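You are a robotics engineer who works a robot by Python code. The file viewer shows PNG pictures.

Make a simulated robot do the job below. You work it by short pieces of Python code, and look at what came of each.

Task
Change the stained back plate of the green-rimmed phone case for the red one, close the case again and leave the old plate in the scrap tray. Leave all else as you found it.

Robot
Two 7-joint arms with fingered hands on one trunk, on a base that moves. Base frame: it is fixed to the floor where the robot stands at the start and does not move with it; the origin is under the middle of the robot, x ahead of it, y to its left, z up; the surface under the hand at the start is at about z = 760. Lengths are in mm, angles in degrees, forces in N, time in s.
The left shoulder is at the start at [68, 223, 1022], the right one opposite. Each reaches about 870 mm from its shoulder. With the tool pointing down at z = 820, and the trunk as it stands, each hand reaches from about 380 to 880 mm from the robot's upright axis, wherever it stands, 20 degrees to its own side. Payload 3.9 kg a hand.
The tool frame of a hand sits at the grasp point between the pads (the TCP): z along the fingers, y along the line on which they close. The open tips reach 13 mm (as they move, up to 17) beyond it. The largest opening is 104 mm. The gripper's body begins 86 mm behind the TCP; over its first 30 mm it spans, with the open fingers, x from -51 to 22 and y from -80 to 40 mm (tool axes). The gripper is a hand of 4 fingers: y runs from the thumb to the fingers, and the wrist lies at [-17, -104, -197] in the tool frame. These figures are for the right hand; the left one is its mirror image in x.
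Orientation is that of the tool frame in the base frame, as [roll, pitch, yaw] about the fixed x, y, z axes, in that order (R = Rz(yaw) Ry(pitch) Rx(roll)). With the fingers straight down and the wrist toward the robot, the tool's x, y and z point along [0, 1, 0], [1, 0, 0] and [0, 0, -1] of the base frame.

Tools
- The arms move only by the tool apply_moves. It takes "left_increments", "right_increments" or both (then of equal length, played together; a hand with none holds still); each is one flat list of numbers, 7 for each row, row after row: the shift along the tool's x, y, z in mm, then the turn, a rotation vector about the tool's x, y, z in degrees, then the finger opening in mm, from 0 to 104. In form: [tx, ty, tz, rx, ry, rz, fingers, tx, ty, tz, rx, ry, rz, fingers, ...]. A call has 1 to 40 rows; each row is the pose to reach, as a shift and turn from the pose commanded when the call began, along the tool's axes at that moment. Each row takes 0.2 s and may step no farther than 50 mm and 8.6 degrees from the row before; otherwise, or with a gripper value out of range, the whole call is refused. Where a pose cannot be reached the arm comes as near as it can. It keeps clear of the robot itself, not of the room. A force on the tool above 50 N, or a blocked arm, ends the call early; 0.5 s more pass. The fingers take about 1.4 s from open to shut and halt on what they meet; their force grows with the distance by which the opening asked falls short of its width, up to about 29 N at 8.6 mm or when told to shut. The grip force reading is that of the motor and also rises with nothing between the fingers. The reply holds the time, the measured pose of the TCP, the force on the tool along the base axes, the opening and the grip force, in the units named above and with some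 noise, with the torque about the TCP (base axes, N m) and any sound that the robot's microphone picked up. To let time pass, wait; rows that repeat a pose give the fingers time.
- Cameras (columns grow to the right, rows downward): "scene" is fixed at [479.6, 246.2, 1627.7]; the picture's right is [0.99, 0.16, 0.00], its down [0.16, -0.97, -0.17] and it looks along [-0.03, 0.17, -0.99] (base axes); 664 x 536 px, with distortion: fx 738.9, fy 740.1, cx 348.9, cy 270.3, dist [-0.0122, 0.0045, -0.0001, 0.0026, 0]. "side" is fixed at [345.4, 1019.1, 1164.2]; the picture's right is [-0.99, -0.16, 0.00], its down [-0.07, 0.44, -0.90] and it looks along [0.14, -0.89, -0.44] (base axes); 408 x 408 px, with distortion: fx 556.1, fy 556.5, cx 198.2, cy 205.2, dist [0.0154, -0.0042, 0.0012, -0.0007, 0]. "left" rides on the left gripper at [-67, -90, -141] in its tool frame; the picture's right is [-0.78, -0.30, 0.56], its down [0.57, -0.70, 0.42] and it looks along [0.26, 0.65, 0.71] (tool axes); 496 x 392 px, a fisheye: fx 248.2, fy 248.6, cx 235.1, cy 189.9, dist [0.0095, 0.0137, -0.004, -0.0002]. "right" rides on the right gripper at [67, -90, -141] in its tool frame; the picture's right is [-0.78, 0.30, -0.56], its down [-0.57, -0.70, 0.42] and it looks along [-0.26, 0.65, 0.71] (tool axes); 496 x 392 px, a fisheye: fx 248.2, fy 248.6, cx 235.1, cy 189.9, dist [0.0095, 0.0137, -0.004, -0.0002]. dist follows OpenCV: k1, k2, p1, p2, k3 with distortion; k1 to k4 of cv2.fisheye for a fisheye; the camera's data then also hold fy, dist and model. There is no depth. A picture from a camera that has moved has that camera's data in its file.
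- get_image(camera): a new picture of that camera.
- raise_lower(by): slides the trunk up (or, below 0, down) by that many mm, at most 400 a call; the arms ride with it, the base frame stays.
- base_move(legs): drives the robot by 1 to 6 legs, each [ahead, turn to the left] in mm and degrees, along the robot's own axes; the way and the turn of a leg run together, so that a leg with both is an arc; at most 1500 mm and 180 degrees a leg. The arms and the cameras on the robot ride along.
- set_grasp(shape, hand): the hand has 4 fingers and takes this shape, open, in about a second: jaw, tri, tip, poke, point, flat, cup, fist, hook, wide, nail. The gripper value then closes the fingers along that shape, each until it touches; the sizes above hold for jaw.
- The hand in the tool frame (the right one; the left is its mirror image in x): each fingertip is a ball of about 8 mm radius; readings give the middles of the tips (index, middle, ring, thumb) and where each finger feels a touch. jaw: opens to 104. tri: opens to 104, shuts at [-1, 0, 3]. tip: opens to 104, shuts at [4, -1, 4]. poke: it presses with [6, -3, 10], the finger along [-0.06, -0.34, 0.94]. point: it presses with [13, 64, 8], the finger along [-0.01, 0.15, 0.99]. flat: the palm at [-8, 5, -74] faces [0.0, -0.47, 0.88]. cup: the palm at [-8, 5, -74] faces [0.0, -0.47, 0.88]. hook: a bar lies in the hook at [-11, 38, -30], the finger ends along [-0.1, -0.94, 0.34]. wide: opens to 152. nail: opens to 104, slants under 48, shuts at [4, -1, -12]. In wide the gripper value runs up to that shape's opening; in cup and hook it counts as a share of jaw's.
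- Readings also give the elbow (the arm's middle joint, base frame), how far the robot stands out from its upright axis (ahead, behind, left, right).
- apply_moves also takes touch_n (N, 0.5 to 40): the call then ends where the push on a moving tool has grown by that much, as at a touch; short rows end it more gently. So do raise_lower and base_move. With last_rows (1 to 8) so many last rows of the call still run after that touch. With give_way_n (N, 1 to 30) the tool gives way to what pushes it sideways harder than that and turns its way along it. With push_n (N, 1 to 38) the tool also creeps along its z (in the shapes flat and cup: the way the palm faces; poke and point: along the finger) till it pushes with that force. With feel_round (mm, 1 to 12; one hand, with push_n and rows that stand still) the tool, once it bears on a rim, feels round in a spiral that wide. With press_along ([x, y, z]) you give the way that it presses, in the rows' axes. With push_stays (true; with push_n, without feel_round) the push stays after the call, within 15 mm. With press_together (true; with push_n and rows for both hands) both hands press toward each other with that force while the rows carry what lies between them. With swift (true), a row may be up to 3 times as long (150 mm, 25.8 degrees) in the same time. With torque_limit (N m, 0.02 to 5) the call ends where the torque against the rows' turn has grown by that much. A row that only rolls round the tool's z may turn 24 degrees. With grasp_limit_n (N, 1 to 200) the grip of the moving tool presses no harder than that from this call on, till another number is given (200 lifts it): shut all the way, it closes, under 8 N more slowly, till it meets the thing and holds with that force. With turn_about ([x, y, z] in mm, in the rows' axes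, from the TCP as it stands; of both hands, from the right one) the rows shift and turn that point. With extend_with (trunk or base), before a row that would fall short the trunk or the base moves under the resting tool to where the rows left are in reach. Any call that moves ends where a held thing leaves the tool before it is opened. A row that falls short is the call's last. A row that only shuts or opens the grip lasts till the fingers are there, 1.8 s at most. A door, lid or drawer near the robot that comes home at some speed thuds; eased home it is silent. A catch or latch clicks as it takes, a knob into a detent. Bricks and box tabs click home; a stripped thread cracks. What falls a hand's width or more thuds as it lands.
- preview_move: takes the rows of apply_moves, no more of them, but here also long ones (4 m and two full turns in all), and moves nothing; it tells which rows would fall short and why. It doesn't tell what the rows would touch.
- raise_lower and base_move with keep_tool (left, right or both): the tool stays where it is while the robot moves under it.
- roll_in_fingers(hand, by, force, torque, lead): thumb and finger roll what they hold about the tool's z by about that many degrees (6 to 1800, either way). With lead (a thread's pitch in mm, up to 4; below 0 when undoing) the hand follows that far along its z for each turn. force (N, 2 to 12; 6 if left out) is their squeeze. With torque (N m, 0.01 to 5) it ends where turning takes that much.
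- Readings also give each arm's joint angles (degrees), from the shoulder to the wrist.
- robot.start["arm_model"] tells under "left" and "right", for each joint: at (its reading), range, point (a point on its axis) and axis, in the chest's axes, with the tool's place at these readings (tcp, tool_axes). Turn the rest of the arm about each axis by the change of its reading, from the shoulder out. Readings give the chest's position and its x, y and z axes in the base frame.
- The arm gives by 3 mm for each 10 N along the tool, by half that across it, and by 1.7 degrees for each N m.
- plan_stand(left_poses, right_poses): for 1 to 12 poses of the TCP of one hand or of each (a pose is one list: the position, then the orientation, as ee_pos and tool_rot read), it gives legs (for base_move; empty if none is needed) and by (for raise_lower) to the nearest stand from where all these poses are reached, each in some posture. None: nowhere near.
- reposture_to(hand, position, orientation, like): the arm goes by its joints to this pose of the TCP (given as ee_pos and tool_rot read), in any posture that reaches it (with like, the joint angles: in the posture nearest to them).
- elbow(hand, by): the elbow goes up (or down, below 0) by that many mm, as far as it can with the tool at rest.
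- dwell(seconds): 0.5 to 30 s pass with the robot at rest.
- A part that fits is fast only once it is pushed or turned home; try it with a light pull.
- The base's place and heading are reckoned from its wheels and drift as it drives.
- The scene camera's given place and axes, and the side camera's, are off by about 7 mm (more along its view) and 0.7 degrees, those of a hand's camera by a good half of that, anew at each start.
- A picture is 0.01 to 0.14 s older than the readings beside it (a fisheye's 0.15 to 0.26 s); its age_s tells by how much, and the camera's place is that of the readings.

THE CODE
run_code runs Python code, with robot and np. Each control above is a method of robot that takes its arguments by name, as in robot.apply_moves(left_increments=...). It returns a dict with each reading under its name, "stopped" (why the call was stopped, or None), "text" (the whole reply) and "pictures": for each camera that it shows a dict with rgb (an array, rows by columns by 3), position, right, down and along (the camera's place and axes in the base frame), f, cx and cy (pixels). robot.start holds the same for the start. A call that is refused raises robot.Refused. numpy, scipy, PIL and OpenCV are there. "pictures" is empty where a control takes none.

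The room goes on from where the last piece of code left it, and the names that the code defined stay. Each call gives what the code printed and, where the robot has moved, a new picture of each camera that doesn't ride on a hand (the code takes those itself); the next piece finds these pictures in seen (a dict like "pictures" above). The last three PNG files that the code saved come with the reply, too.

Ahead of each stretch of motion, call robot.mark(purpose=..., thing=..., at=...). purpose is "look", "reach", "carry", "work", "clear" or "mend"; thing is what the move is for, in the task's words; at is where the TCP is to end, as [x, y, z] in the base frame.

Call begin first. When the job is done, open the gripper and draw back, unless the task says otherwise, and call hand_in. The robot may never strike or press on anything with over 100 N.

Request:
begin()

```text
The code runs in /workdir/runs/start0.
time: 0.0
left_ee_pos: [416.9, 440.7, 949.8]
left_tool_rot: [-180.0, 0.0, 90.0]
left_contact_force: [0.7, 0.8, 0.3]
left_wrist_torque: [-0.01, 0.0, 0.03]
left_grip_width: 103.9
left_grip_force: 0.1
left_shape: jaw
left_fingertips: [[-12.1, 59.6, 3.0], [11.4, 60.1, 4.1], [33.9, 60.7, 0.5], [-0.1, -60.2, 0.9]]
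left_joint angles: [-4.5, 58.7, 41.9, 133.0, 71.2, -102.5, 18.9]
left_elbow: [71.0, 479.7, 888.9]
right_ee_pos: [493.2, 97.7, 931.3]
right_tool_rot: [180.0, 0.1, 90.0]
right_contact_force: [1.2, 0.5, -0.5]
right_wrist_torque: [-0.02, 0.01, -0.06]
right_grip_width: 103.6
right_grip_force: 0.0
right_shape: jaw
right_fingertips: [[12.0, 59.4, 2.9], [-10.8, 60.0, 4.0], [-35.0, 58.8, -0.1], [-0.1, -59.6, 0.6]]
right_joint angles: [99.0, 35.7, -67.5, 96.7, -112.0, 91.3, -99.5]
right_elbow: [369.2, -261.7, 1120.2]
trunk travel left (down, up): [-475.0, 465.0]
robot x, y, heading: [2.4, 1.2, 0.1]
stands out: [570.0, 235.0, 554.0, 320.0]
chest position: [0.5, 0.5, 1022.0]
chest axes: [[1.0, 0.0, -0.0001], [0.0, 1.0, -0.0002], [0.0001, 0.0002, 1.0]]
at 0 s; pictures: scene, side
```

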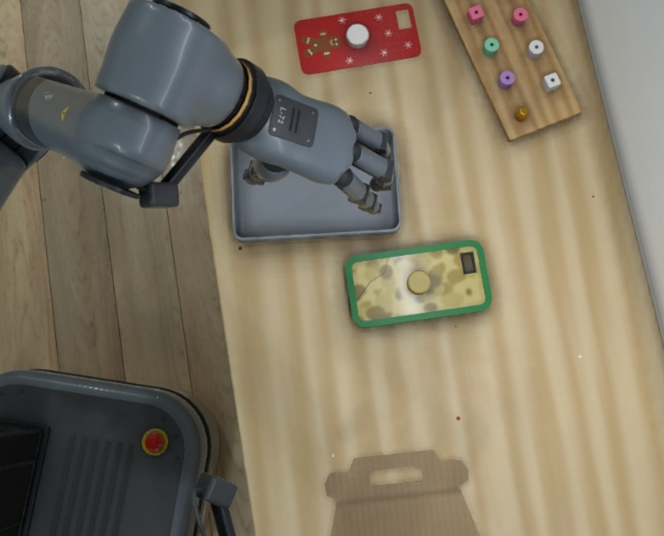

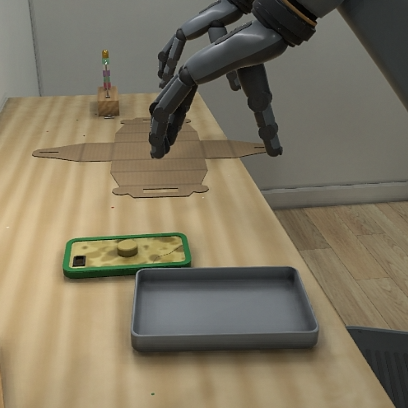

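```python
from PIL import Image
import cv2
print(robot.start.keys())
for k,v in robot.start['pictures'].items():
    print(k,{a:b for a,b in v.items() if a!='rgb'})
print(robot.start['arm_model'])
P=robot.start['pictures']
def crop(rgb,box,s,name):
    im=Image.fromarray(rgb).crop(box); im=im.resize((im.width*s,im.height*s),Image.LANCZOS); im.save(name)
crop(P['scene']['rgb'],(330,220,510,340),6,'a.png')
crop(P['side']['rgb'],(50,215,210,295),7,'b.png')
crop(P['scene']['rgb'],(280,0,440,90),6,'c.png')
```

```text
dict_keys(['stopped', 'text', 'time', 'left_ee_pos', 'left_tool_rot', 'left_contact_force', 'left_wrist_torque', 'left_grip_width', 'left_grip_force', 'left_shape', 'left_fingertips', 'left_joint angles', 'left_elbow', 'right_ee_pos', 'right_tool_rot', 'right_contact_force', 'right_wrist_torque', 'right_grip_width', 'right_grip_force', 'right_shape', 'right_fingertips', 'right_joint angles', 'right_elbow', 'trunk travel left (down, up)', 'robot x, y, heading', 'stands out', 'chest position', 'chest axes', 'pictures', 'arm_model'])
scene {'position': array([ 479.6,  246.2, 1627.7]), 'right': array([0.9874, 0.1584, 0.    ]), 'down': array([ 0.1561, -0.9727, -0.1718]), 'along': array([-0.0272,  0.1697, -0.9851]), 'f': 738.9, 'cx': 348.9, 'cy': 270.3, 'fy': 740.1, 'dist': array([-0.0122,  0.0045, -0.0001,  0.0026,  0.    ]), 'model': 'radial', 'age_s': 0.069}
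right {'position': array([ 401.9,  164.8, 1072.7]), 'right': array([ 0.2975, -0.7761,  0.5561]), 'down': array([-0.7005, -0.5731, -0.4252]), 'along': array([ 0.6487, -0.2631, -0.7141]), 'f': 248.2, 'cx': 235.1, 'cy': 189.9, 'fy': 248.6, 'dist': array([ 0.0095,  0.0137, -0.004 , -0.0002]), 'model': 'fisheye', 'age_s': 0.226}
left {'position': array([ 326.7,  372.8, 1089.8]), 'right': array([-0.2967, -0.7749, -0.5582]), 'down': array([-0.7011,  0.5736, -0.4236]), 'along': array([ 0.6485,  0.2655, -0.7134]), 'f': 248.2, 'cx': 235.1, 'cy': 189.9, 'fy': 248.6, 'dist': array([ 0.0095,  0.0137, -0.004 , -0.0002]), 'model': 'fisheye', 'age_s': 0.179}
side {'position': array([ 345.4, 1019.1, 1164.2]), 'right': array([-0.9876, -0.1572,  0.    ]), 'down': array([-0.0694,  0.4358, -0.8974]), 'along': array([ 0.1411, -0.8862, -0.4412]), 'f': 556.1, 'cx': 198.2, 'cy': 205.2, 'fy': 556.5, 'dist': array([ 0.0154, -0.0042,  0.0012, -0.0007,  0.    ]), 'model': 'radial', 'age_s': 0.069}
{'left': {'at': [-4.51, 58.67, 41.93, 133.04, 71.16, -102.5, 18.86], 'range': [[-66.0, 170.0], [-23.0, 147.0], [-147.0, 147.0], [2.0, 144.0], [-164.0, 164.0], [-115.0, 115.0], [-172.0, 172.0]], 'point': [[69.9, 153.4, 0.1], [68.2, 222.9, 0.2], [63.1, 296.9, -44.7], [74.4, 480.6, -134.2], [155.1, 472.1, -55.5], [311.8, 457.2, 125.4], [344.9, 457.2, 81.4]], 'axis': [[0.0, -0.9553, -0.2957], [0.9969, 0.0232, -0.0749], [0.0588, -0.8535, 0.5177], [0.6275, -0.3717, -0.6841], [-0.6075, 0.3158, -0.7288], [-0.2582, -0.9463, -0.1947], [-0.6019, -0.0001, 0.7986]], 'slides': [False, False, False, False, False, False, False], 'tcp': [416.3, 440.4, -71.2], 'tool_axes': [[0.0, 1.0, 0.0001], [1.0, 0.0, 0.0001], [0.0001, 0.0001, -1.0]]}, 'right': {'at': [99.01, 35.69, -67.51, 96.71, -112.05, 91.26, -99.54], 'range': [[-66.0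, 170.0], [-23.0, 147.0], [-147.0, 147.0], [2.0, 144.0], [-164.0, 164.0], [-115.0, 115.0], [-172.0, 172.0]], 'point': [[69.9, -153.7, 0.1], [90.1, -216.2, 22.7], [171.4, -238.7, 43.2], [367.8, -262.5, 95.3], [409.3, -159.3, 115.6], [388.3, 79.4, 106.3], [421.4, 79.4, 62.4]], 'axis': [[0.0, -0.9554, 0.2954], [0.1568, -0.2917, -0.9436], [0.9366, -0.2594, 0.2358], [-0.2648, -0.0827, 0.9608], [0.1188, 0.9859, 0.1176], [-0.7876, 0.1657, -0.5935], [0.6019, 0.0004, -0.7986]], 'slides': [False, False, False, False, False, False, False], 'tcp': [492.8, 96.2, -90.2], 'tool_axes': [[-0.0003, 1.0, 0.0002], [1.0, 0.0003, 0.0001], [0.0001, 0.0002, -1.0]]}}
at 0 s; pictures: a.png, b.png, c.png
```

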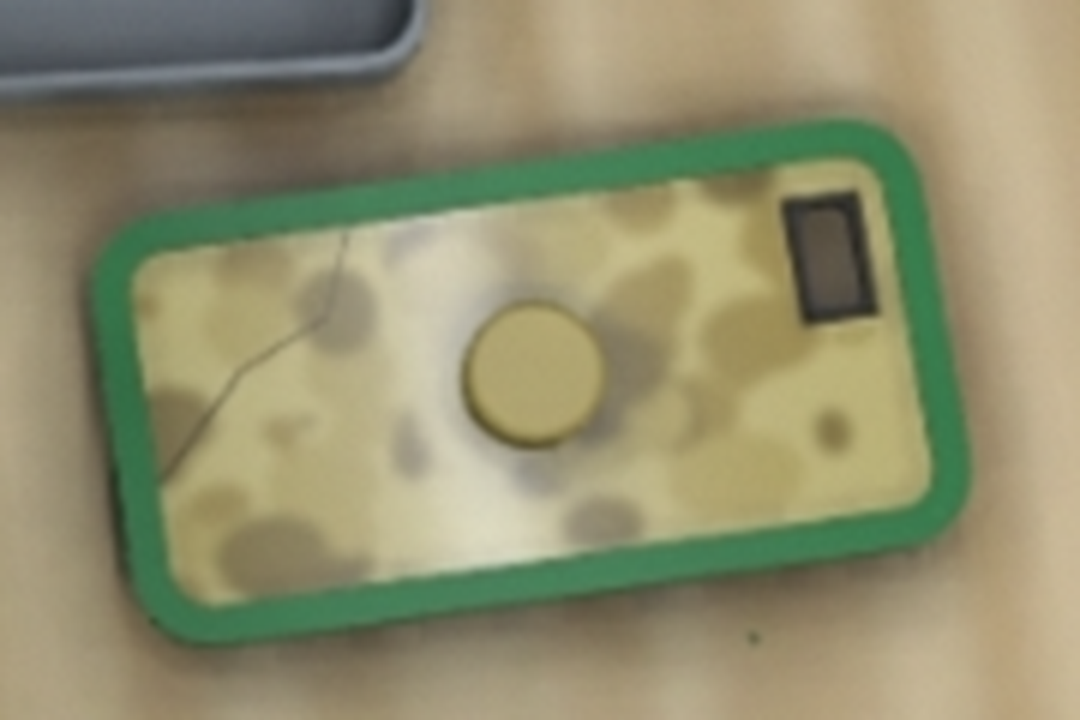

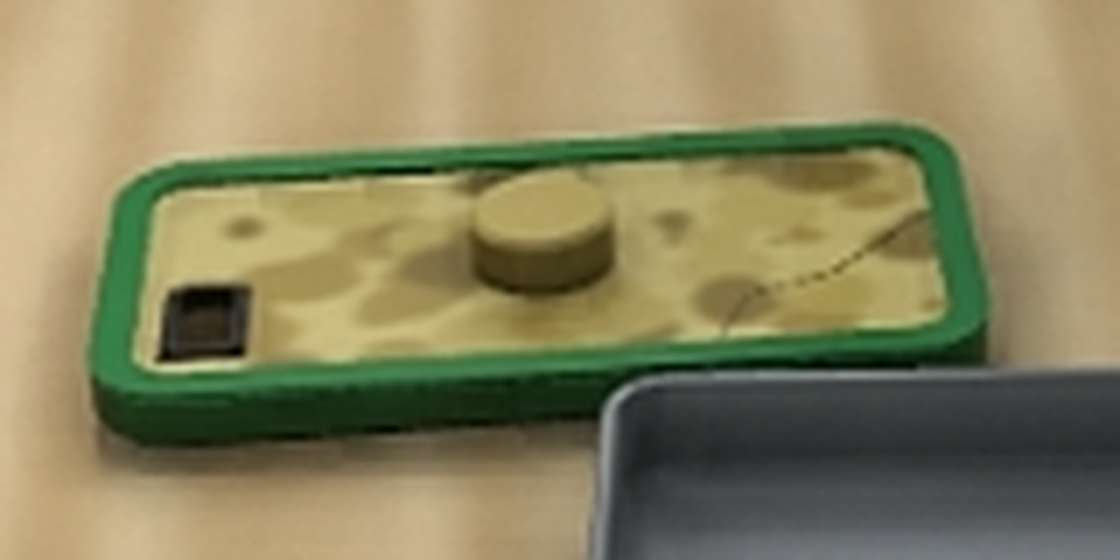

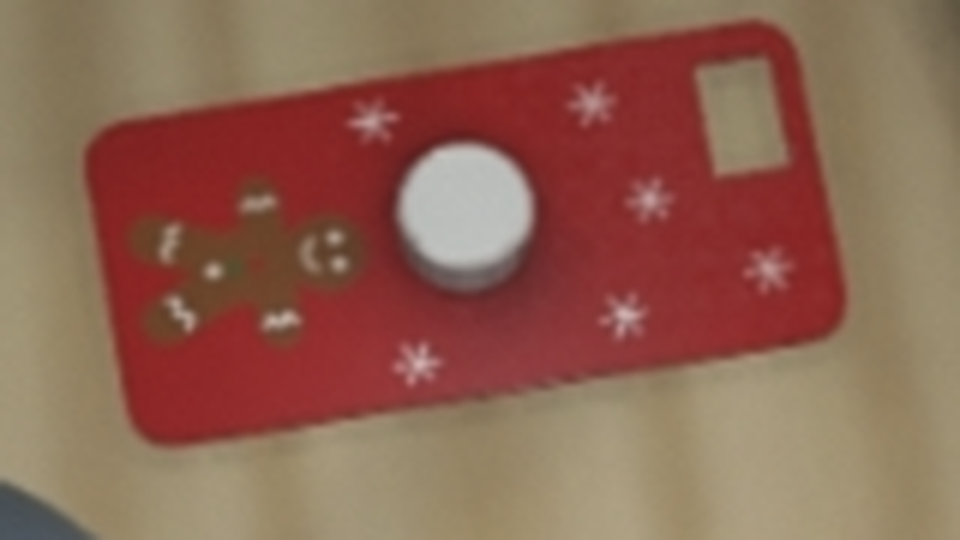

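```python
def full(rgb,s,name):
    im=Image.fromarray(rgb); im=im.resize((int(im.width*s),int(im.height*s)),Image.LANCZOS); im.save(name)
full(P['left']['rgb'],2.5,'a.png')
full(P['right']['rgb'],2.5,'b.png')
full(P['scene']['rgb'],2,'c.png')
```

```text
at 0 s; pictures: a.png, b.png, c.png
```

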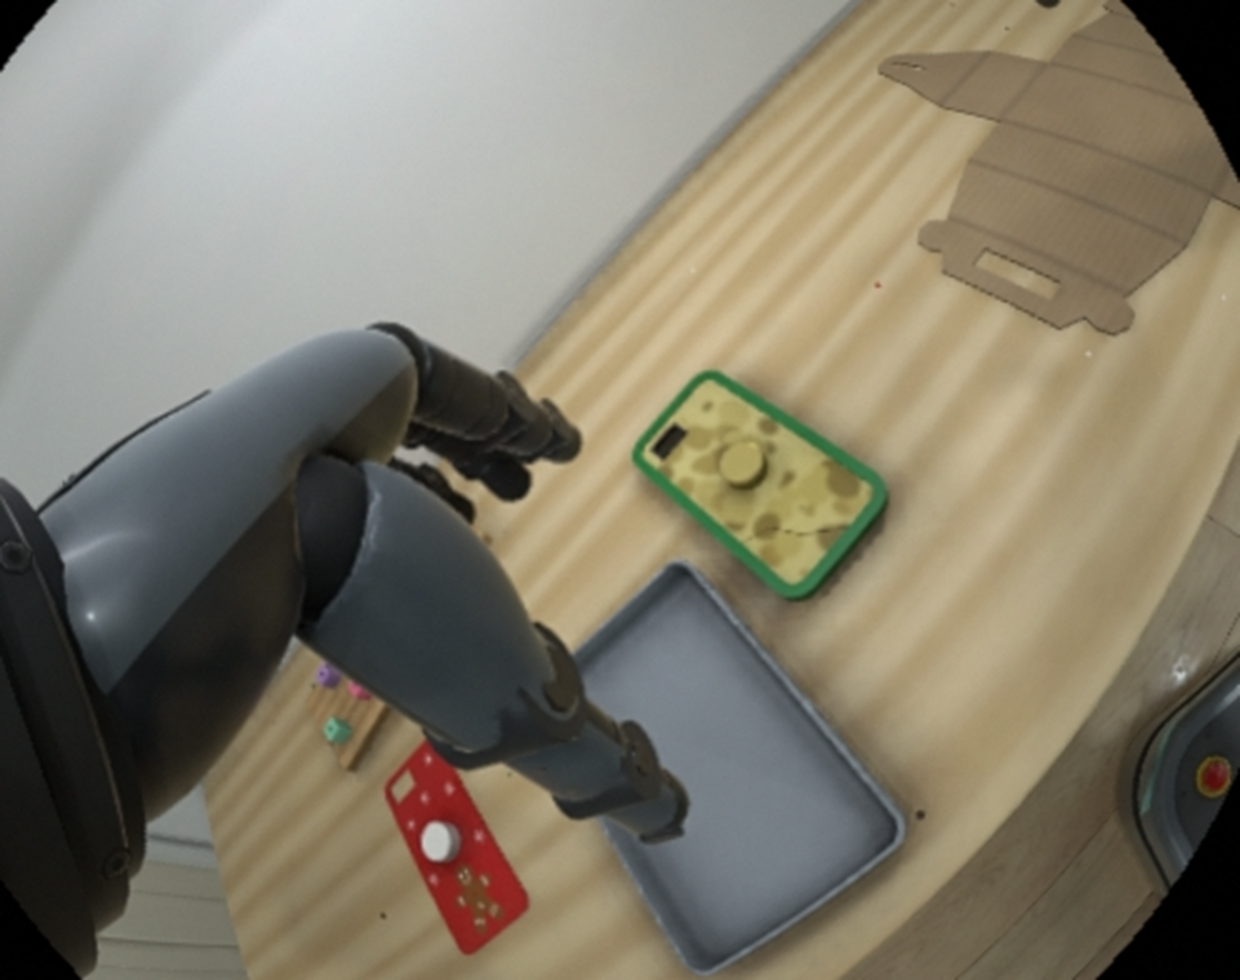

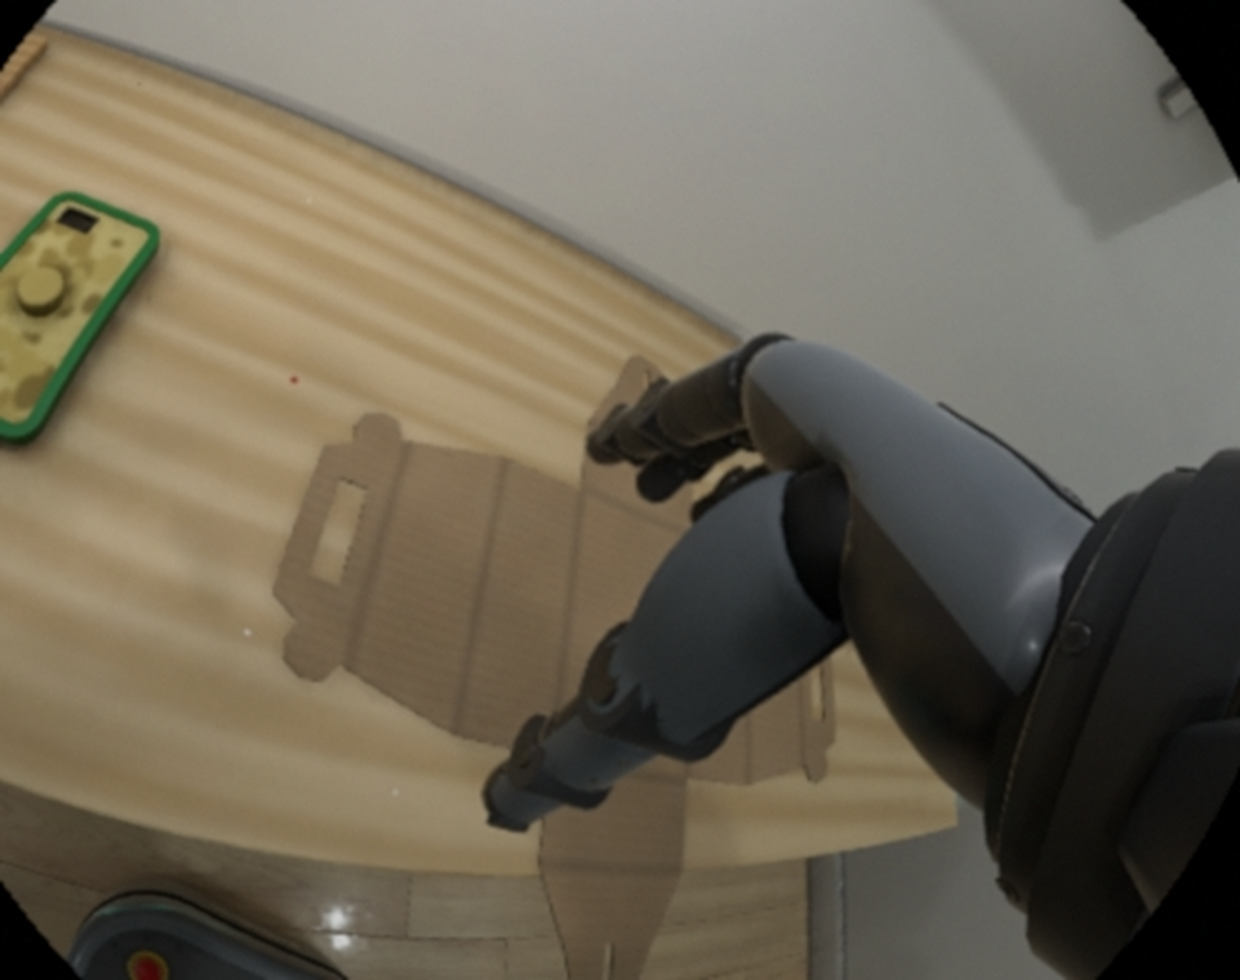

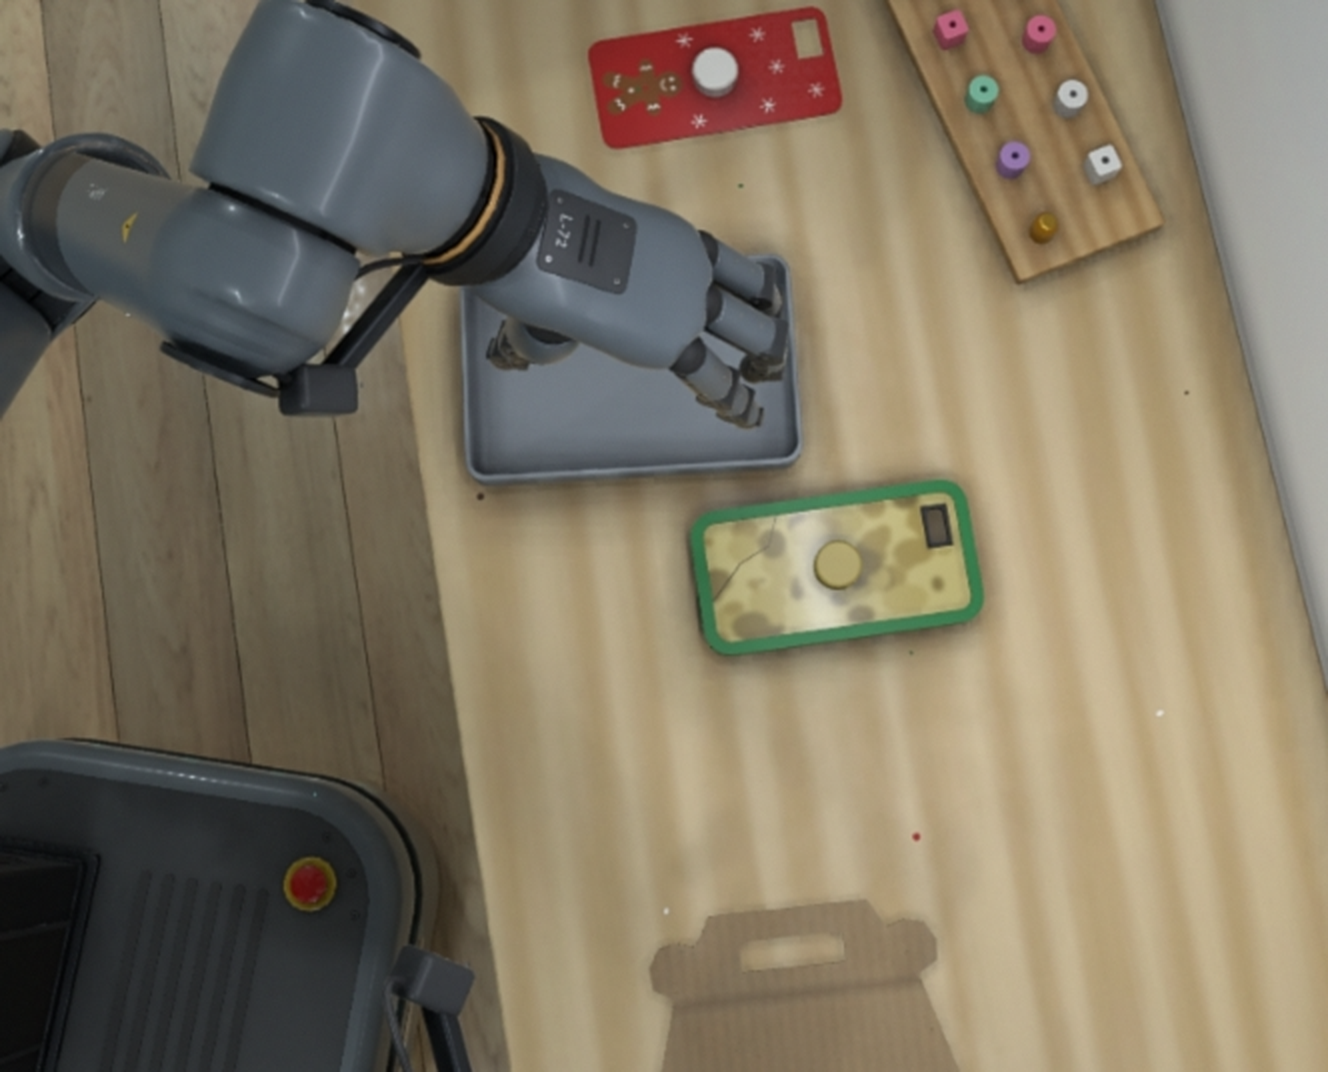

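```python
def grab(cam,n=8):
    acc=[]
    for i in range(n):
        r=robot.get_image(camera=cam)
        p=r['pictures'][cam]
        acc.append(p['rgb'].astype(np.float32))
    p=dict(p); p['rgb']=np.clip(np.mean(acc,0),0,255).astype(np.uint8); p['f32']=np.mean(acc,0)
    return p
S0={c:grab(c,8) for c in ['scene','side','left','right']}
print(robot.get_image(camera='scene')['time'])
def crop(rgb,box,s,name,gamma=1.0):
    im=Image.fromarray((255*(rgb/255.)**gamma).astype(np.uint8)).crop(box); im=im.resize((im.width*s,im.height*s),Image.BICUBIC); im.save(name)
crop(S0['left']['rgb'],(240,135,370,255),9,'a.png',0.7)
crop(S0['side']['rgb'],(55,222,205,290),9,'b.png',0.7)
crop(S0['right']['rgb'],(0,65,85,190),9,'c.png',0.7)
```

```text
Traceback (most recent call last):
  File "code3", line 11, in <module>
    print(robot.get_image(camera='scene')['time'])
          ~~~~~~~~~~~~~~~~~~~~~~~~~~~~~~~^^^^^^^^
KeyError: 'time'
at 0 s; pictures: none, as the robot has not moved
```

```python
def crop(rgb,box,s,name,gamma=1.0):
    im=Image.fromarray((255*(rgb/255.)**gamma).astype(np.uint8)).crop(box); im=im.resize((im.width*s,im.height*s),Image.BICUBIC); im.save(name)
crop(S0['left']['rgb'],(240,135,370,255),9,'a.png',0.7)
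crop(S0['side']['rgb'],(55,222,205,290),9,'b.png',0.7)
crop(S0['right']['rgb'],(0,65,85,190),9,'c.png',0.7)
```

```text
at 0 s; pictures: a.png, b.png, c.png
```

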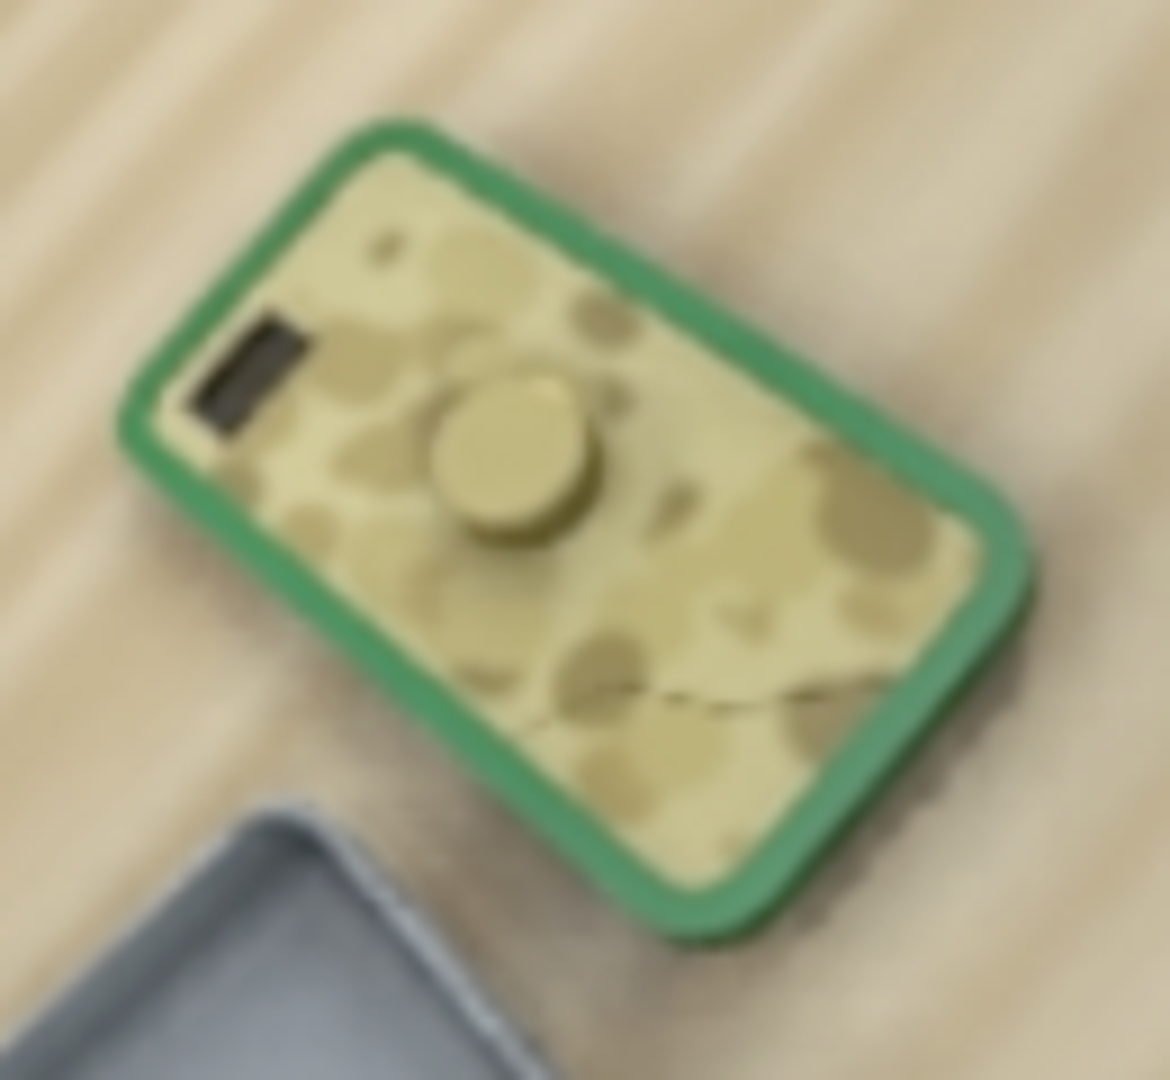

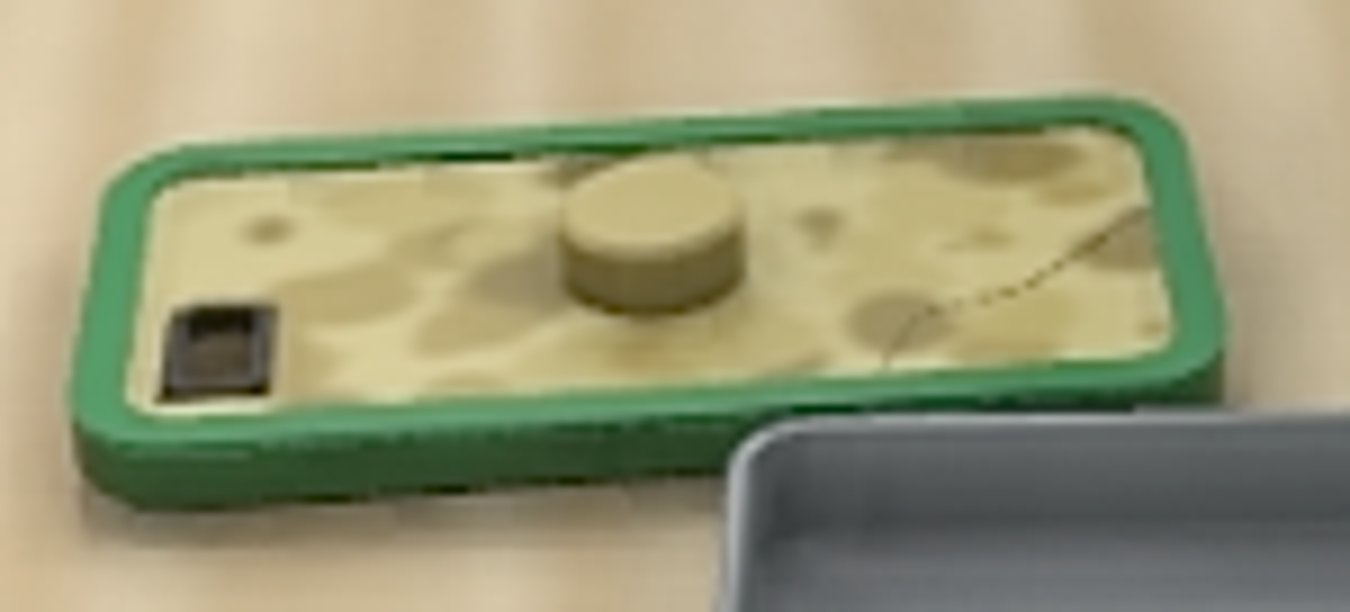

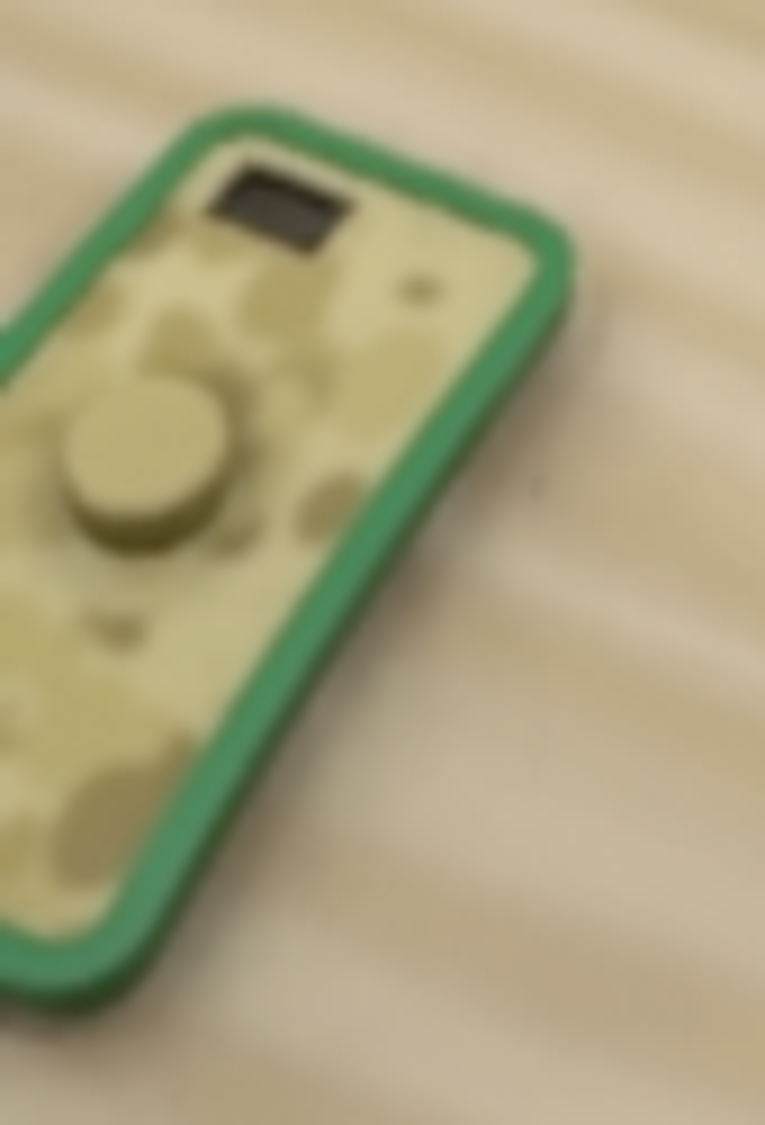

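```python
from scipy.spatial.transform import Rotation as Rot
from scipy.optimize import least_squares
def Kof(p): return np.array([[p['f'],0,p['cx']],[0,p['fy'],p['cy']],[0,0,1.]])
def Rof(p):
    R=np.array([p['right'],p['down'],p['along']],float); u,s,vt=np.linalg.svd(R); return u@vt
def proj(p,X):
    X=np.atleast_2d(np.array(X,float)); Y=(X-p['position'])@Rof(p).T
    d=np.array(p['dist'],float)
    if p['model']=='fisheye':
        r=np.hypot(Y[:,0],Y[:,1]); th=np.arctan2(r,Y[:,2]); thd=th*(1+d[0]*th**2+d[1]*th**4+d[2]*th**6+d[3]*th**8)
        x=Y[:,0]/r*thd; y=Y[:,1]/r*thd
    else:
        a=Y[:,0]/Y[:,2]; b=Y[:,1]/Y[:,2]; r2=a*a+b*b; k=1+d[0]*r2+d[1]*r2**2+d[4]*r2**3
        x=a*k+2*d[2]*a*b+d[3]*(r2+2*a*a); y=b*k+d[2]*(r2+2*b*b)+2*d[3]*a*b
    return np.c_[p['f']*x+p['cx'],p['fy']*y+p['cy']]
def ray(p,uv):
    uv=np.atleast_2d(np.array(uv,float)); d=np.array(p['dist'],float)
    if p['model']=='fisheye':
        x=(uv[:,0]-p['cx'])/p['f']; y=(uv[:,1]-p['cy'])/p['fy']; thd=np.hypot(x,y); th=thd.copy()
        for i in range(20): th=thd/(1+d[0]*th**2+d[1]*th**4+d[2]*th**6+d[3]*th**8)
        v=np.c_[x/thd*np.sin(th),y/thd*np.sin(th),np.cos(th)]
    else:
        n=cv2.undistortPoints(uv.reshape(-1,1,2),Kof(p),d).reshape(-1,2); v=np.c_[n,np.ones(len(n))]; v/=np.linalg.norm(v,axis=1)[:,None]
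    return v@Rof(p)
def onz(p,uv,z):
    v=ray(p,uv); t=(z-p['position'][2])/v[:,2]; return p['position']+v*t[:,None]
def tri(obs):
    A=np.zeros((3,3)); b=np.zeros(3)
    for p,uv in obs:
        v=ray(p,uv)[0]; M=np.eye(3)-np.outer(v,v); A+=M; b+=M@p['position']
    X=np.linalg.solve(A,b); return X,[np.round(proj(p,X)[0]-uv,1) for p,uv in obs]
def ortho(p,x0,x1,y0,y1,z,s=4,gamma=1.0):
    # picture: right = +x, up = +y
    xs=np.arange(x0,x1,1/s); ys=np.arange(y1,y0,-1/s); X,Y=np.meshgrid(xs,ys)
    uv=proj(p,np.c_[X.ravel(),Y.ravel(),np.full(X.size,z)]).astype(np.float32)
    im=cv2.remap(p['rgb'],uv[:,0].reshape(X.shape),uv[:,1].reshape(X.shape),cv2.INTER_CUBIC)
    return (255*(im/255.)**gamma).astype(np.uint8)
np.set_printoptions(precision=2,suppress=True,linewidth=160)
def cp(box,s,xy): return np.array([box[0]+(xy[0]+.5)/s-.5,box[1]+(xy[1]+.5)/s-.5])
kn={'scene':cp((330,220),6,(536,372)),'side':cp((55,222),9,(652,205)),'left':cp((240,135),9,(510,450)),'right':cp((0,65),9,(147,445))}
print(tri([(S0[c],kn[c]) for c in kn]))
sp={'scene':cp((330,220),6,(832,430)),'side':cp((55,222),9,(265,230)),'left':cp((240,135),9,(385,246)),'right':cp((0,65),9,(420,290))}
print(tri([(S0[c],sp[c]) for c in sp]))
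rd={'scene':cp((0,0),2,(916,836)),'left':cp((0,0),2.5,(877,285)),'right':cp((0,0),2.5,(294,380))}
print(tri([(S0[c],rd[c]) for c in rd]))
ims=[ortho(S0[c],300,750,100,750,760,1.5) for c in ['scene','side','left','right']]
Image.fromarray(np.hstack(ims[:2])).save('a.png');Image.fromarray(np.hstack(ims[2:])).save('b.png')
full(S0['side']['rgb'],3,'c.png')
```

```text
(array([540.23, 391.66, 783.74]), [array([ 1.7, -0. ]), array([1.8, 1.3]), array([ 1.3, -0.9]), array([-0.6, -1.6])])
(array([600.44, 391.39, 773.67]), [array([ 2.7, -0. ]), array([2.6, 1.3]), array([ 1.1, -0.3]), array([-0.2, -1.8])])
(array([607.68, 244.88, 760.03]), [array([0.9, 0.7]), array([0.7, 0.1]), array([-0.8, -0.6])])
at 0 s; pictures: a.png, b.png, c.png
```

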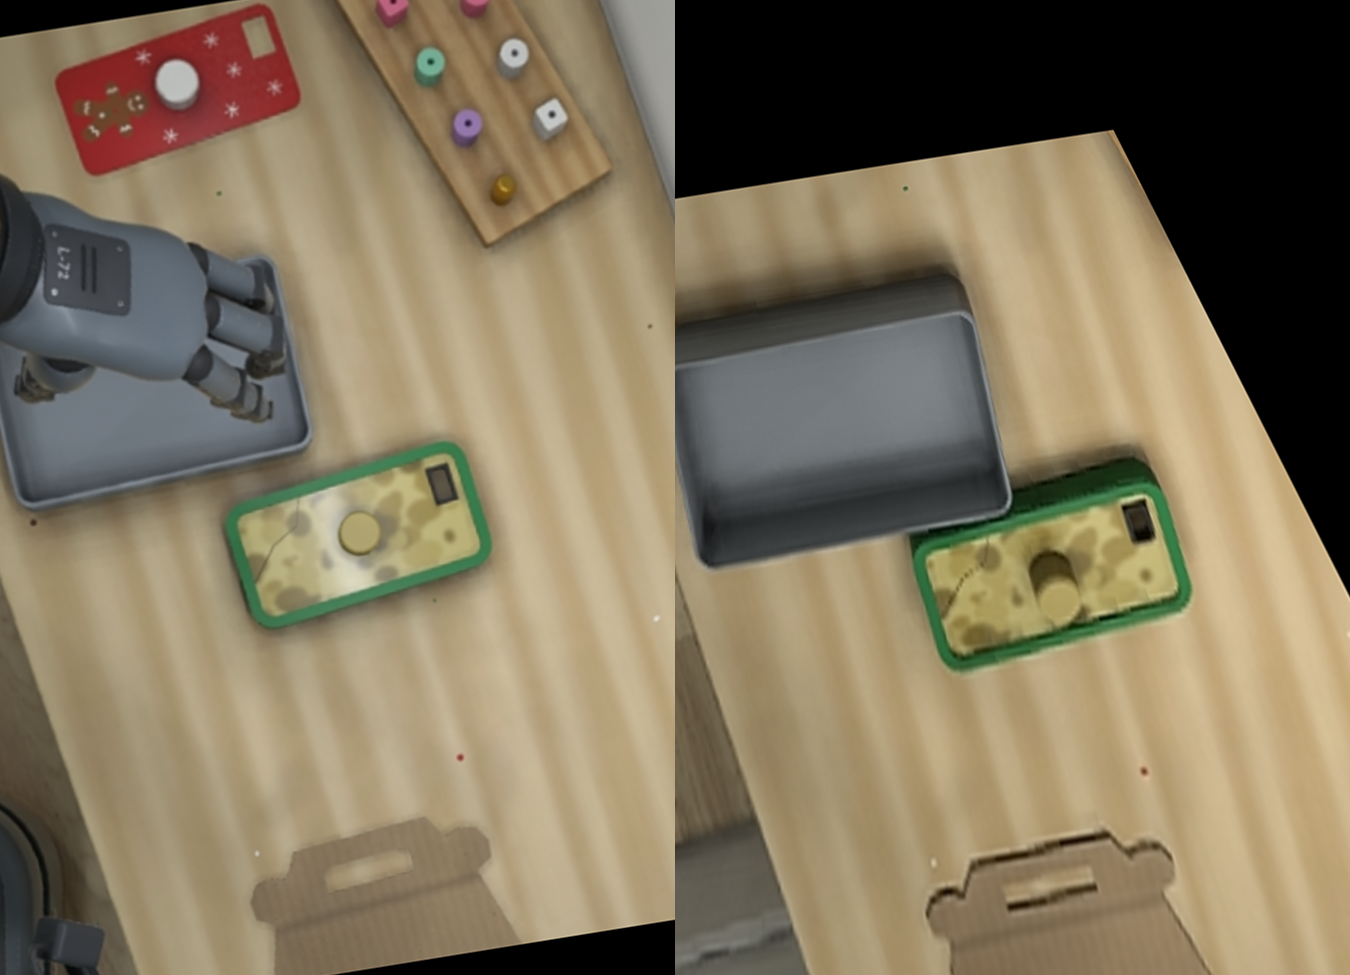

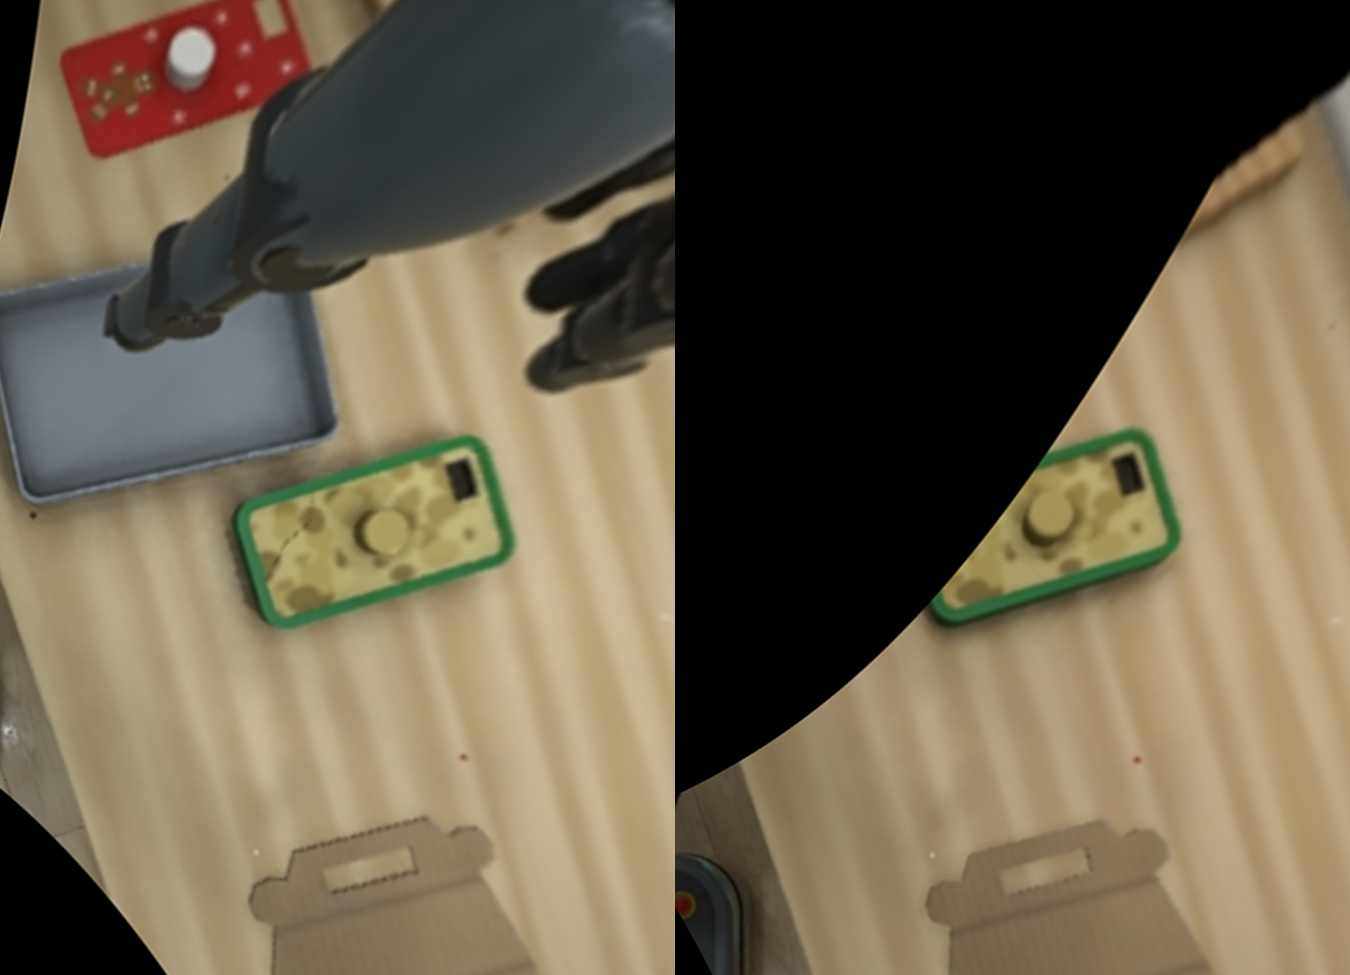

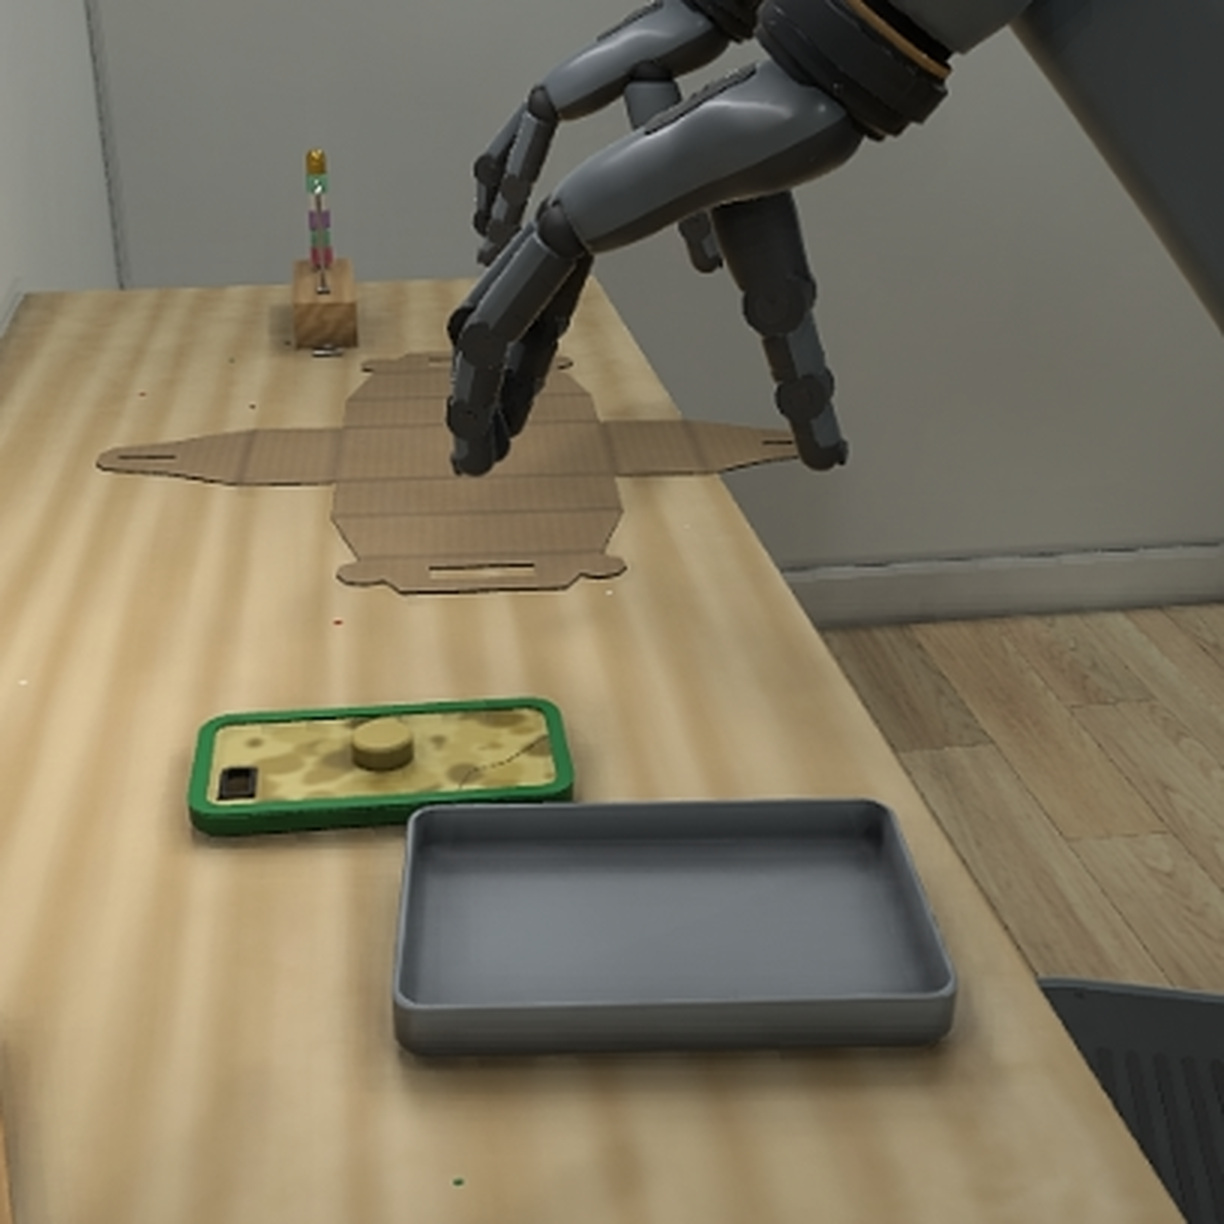

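```python
S0={c:grab(c,24) for c in ['scene','side','left','right']}
def crop2(p,box,s,name,lo=0,hi=255,gamma=1.0,interp=cv2.INTER_CUBIC):
    a=p['f32'][box[1]:box[3],box[0]:box[2]] if 'f32' in p else p['rgb'][box[1]:box[3],box[0]:box[2]].astype(np.float32)
    a=cv2.resize(a,None,fx=s,fy=s,interpolation=interp); a=np.clip((a-lo)/(hi-lo),0,1)**gamma
    im=(a*255).astype(np.uint8)
    if name: Image.fromarray(im).save(name)
    return im
crop2(S0['scene'],(335,250,385,335),14,'a.png',0,170,0.8)
crop2(S0['left'],(300,180,370,250),16,'b.png',0,170,0.8)
crop2(S0['side'],(55,250,150,290),14,'c.png',0,170,0.8)
```

```text
at 0 s; pictures: a.png, b.png, c.png
```

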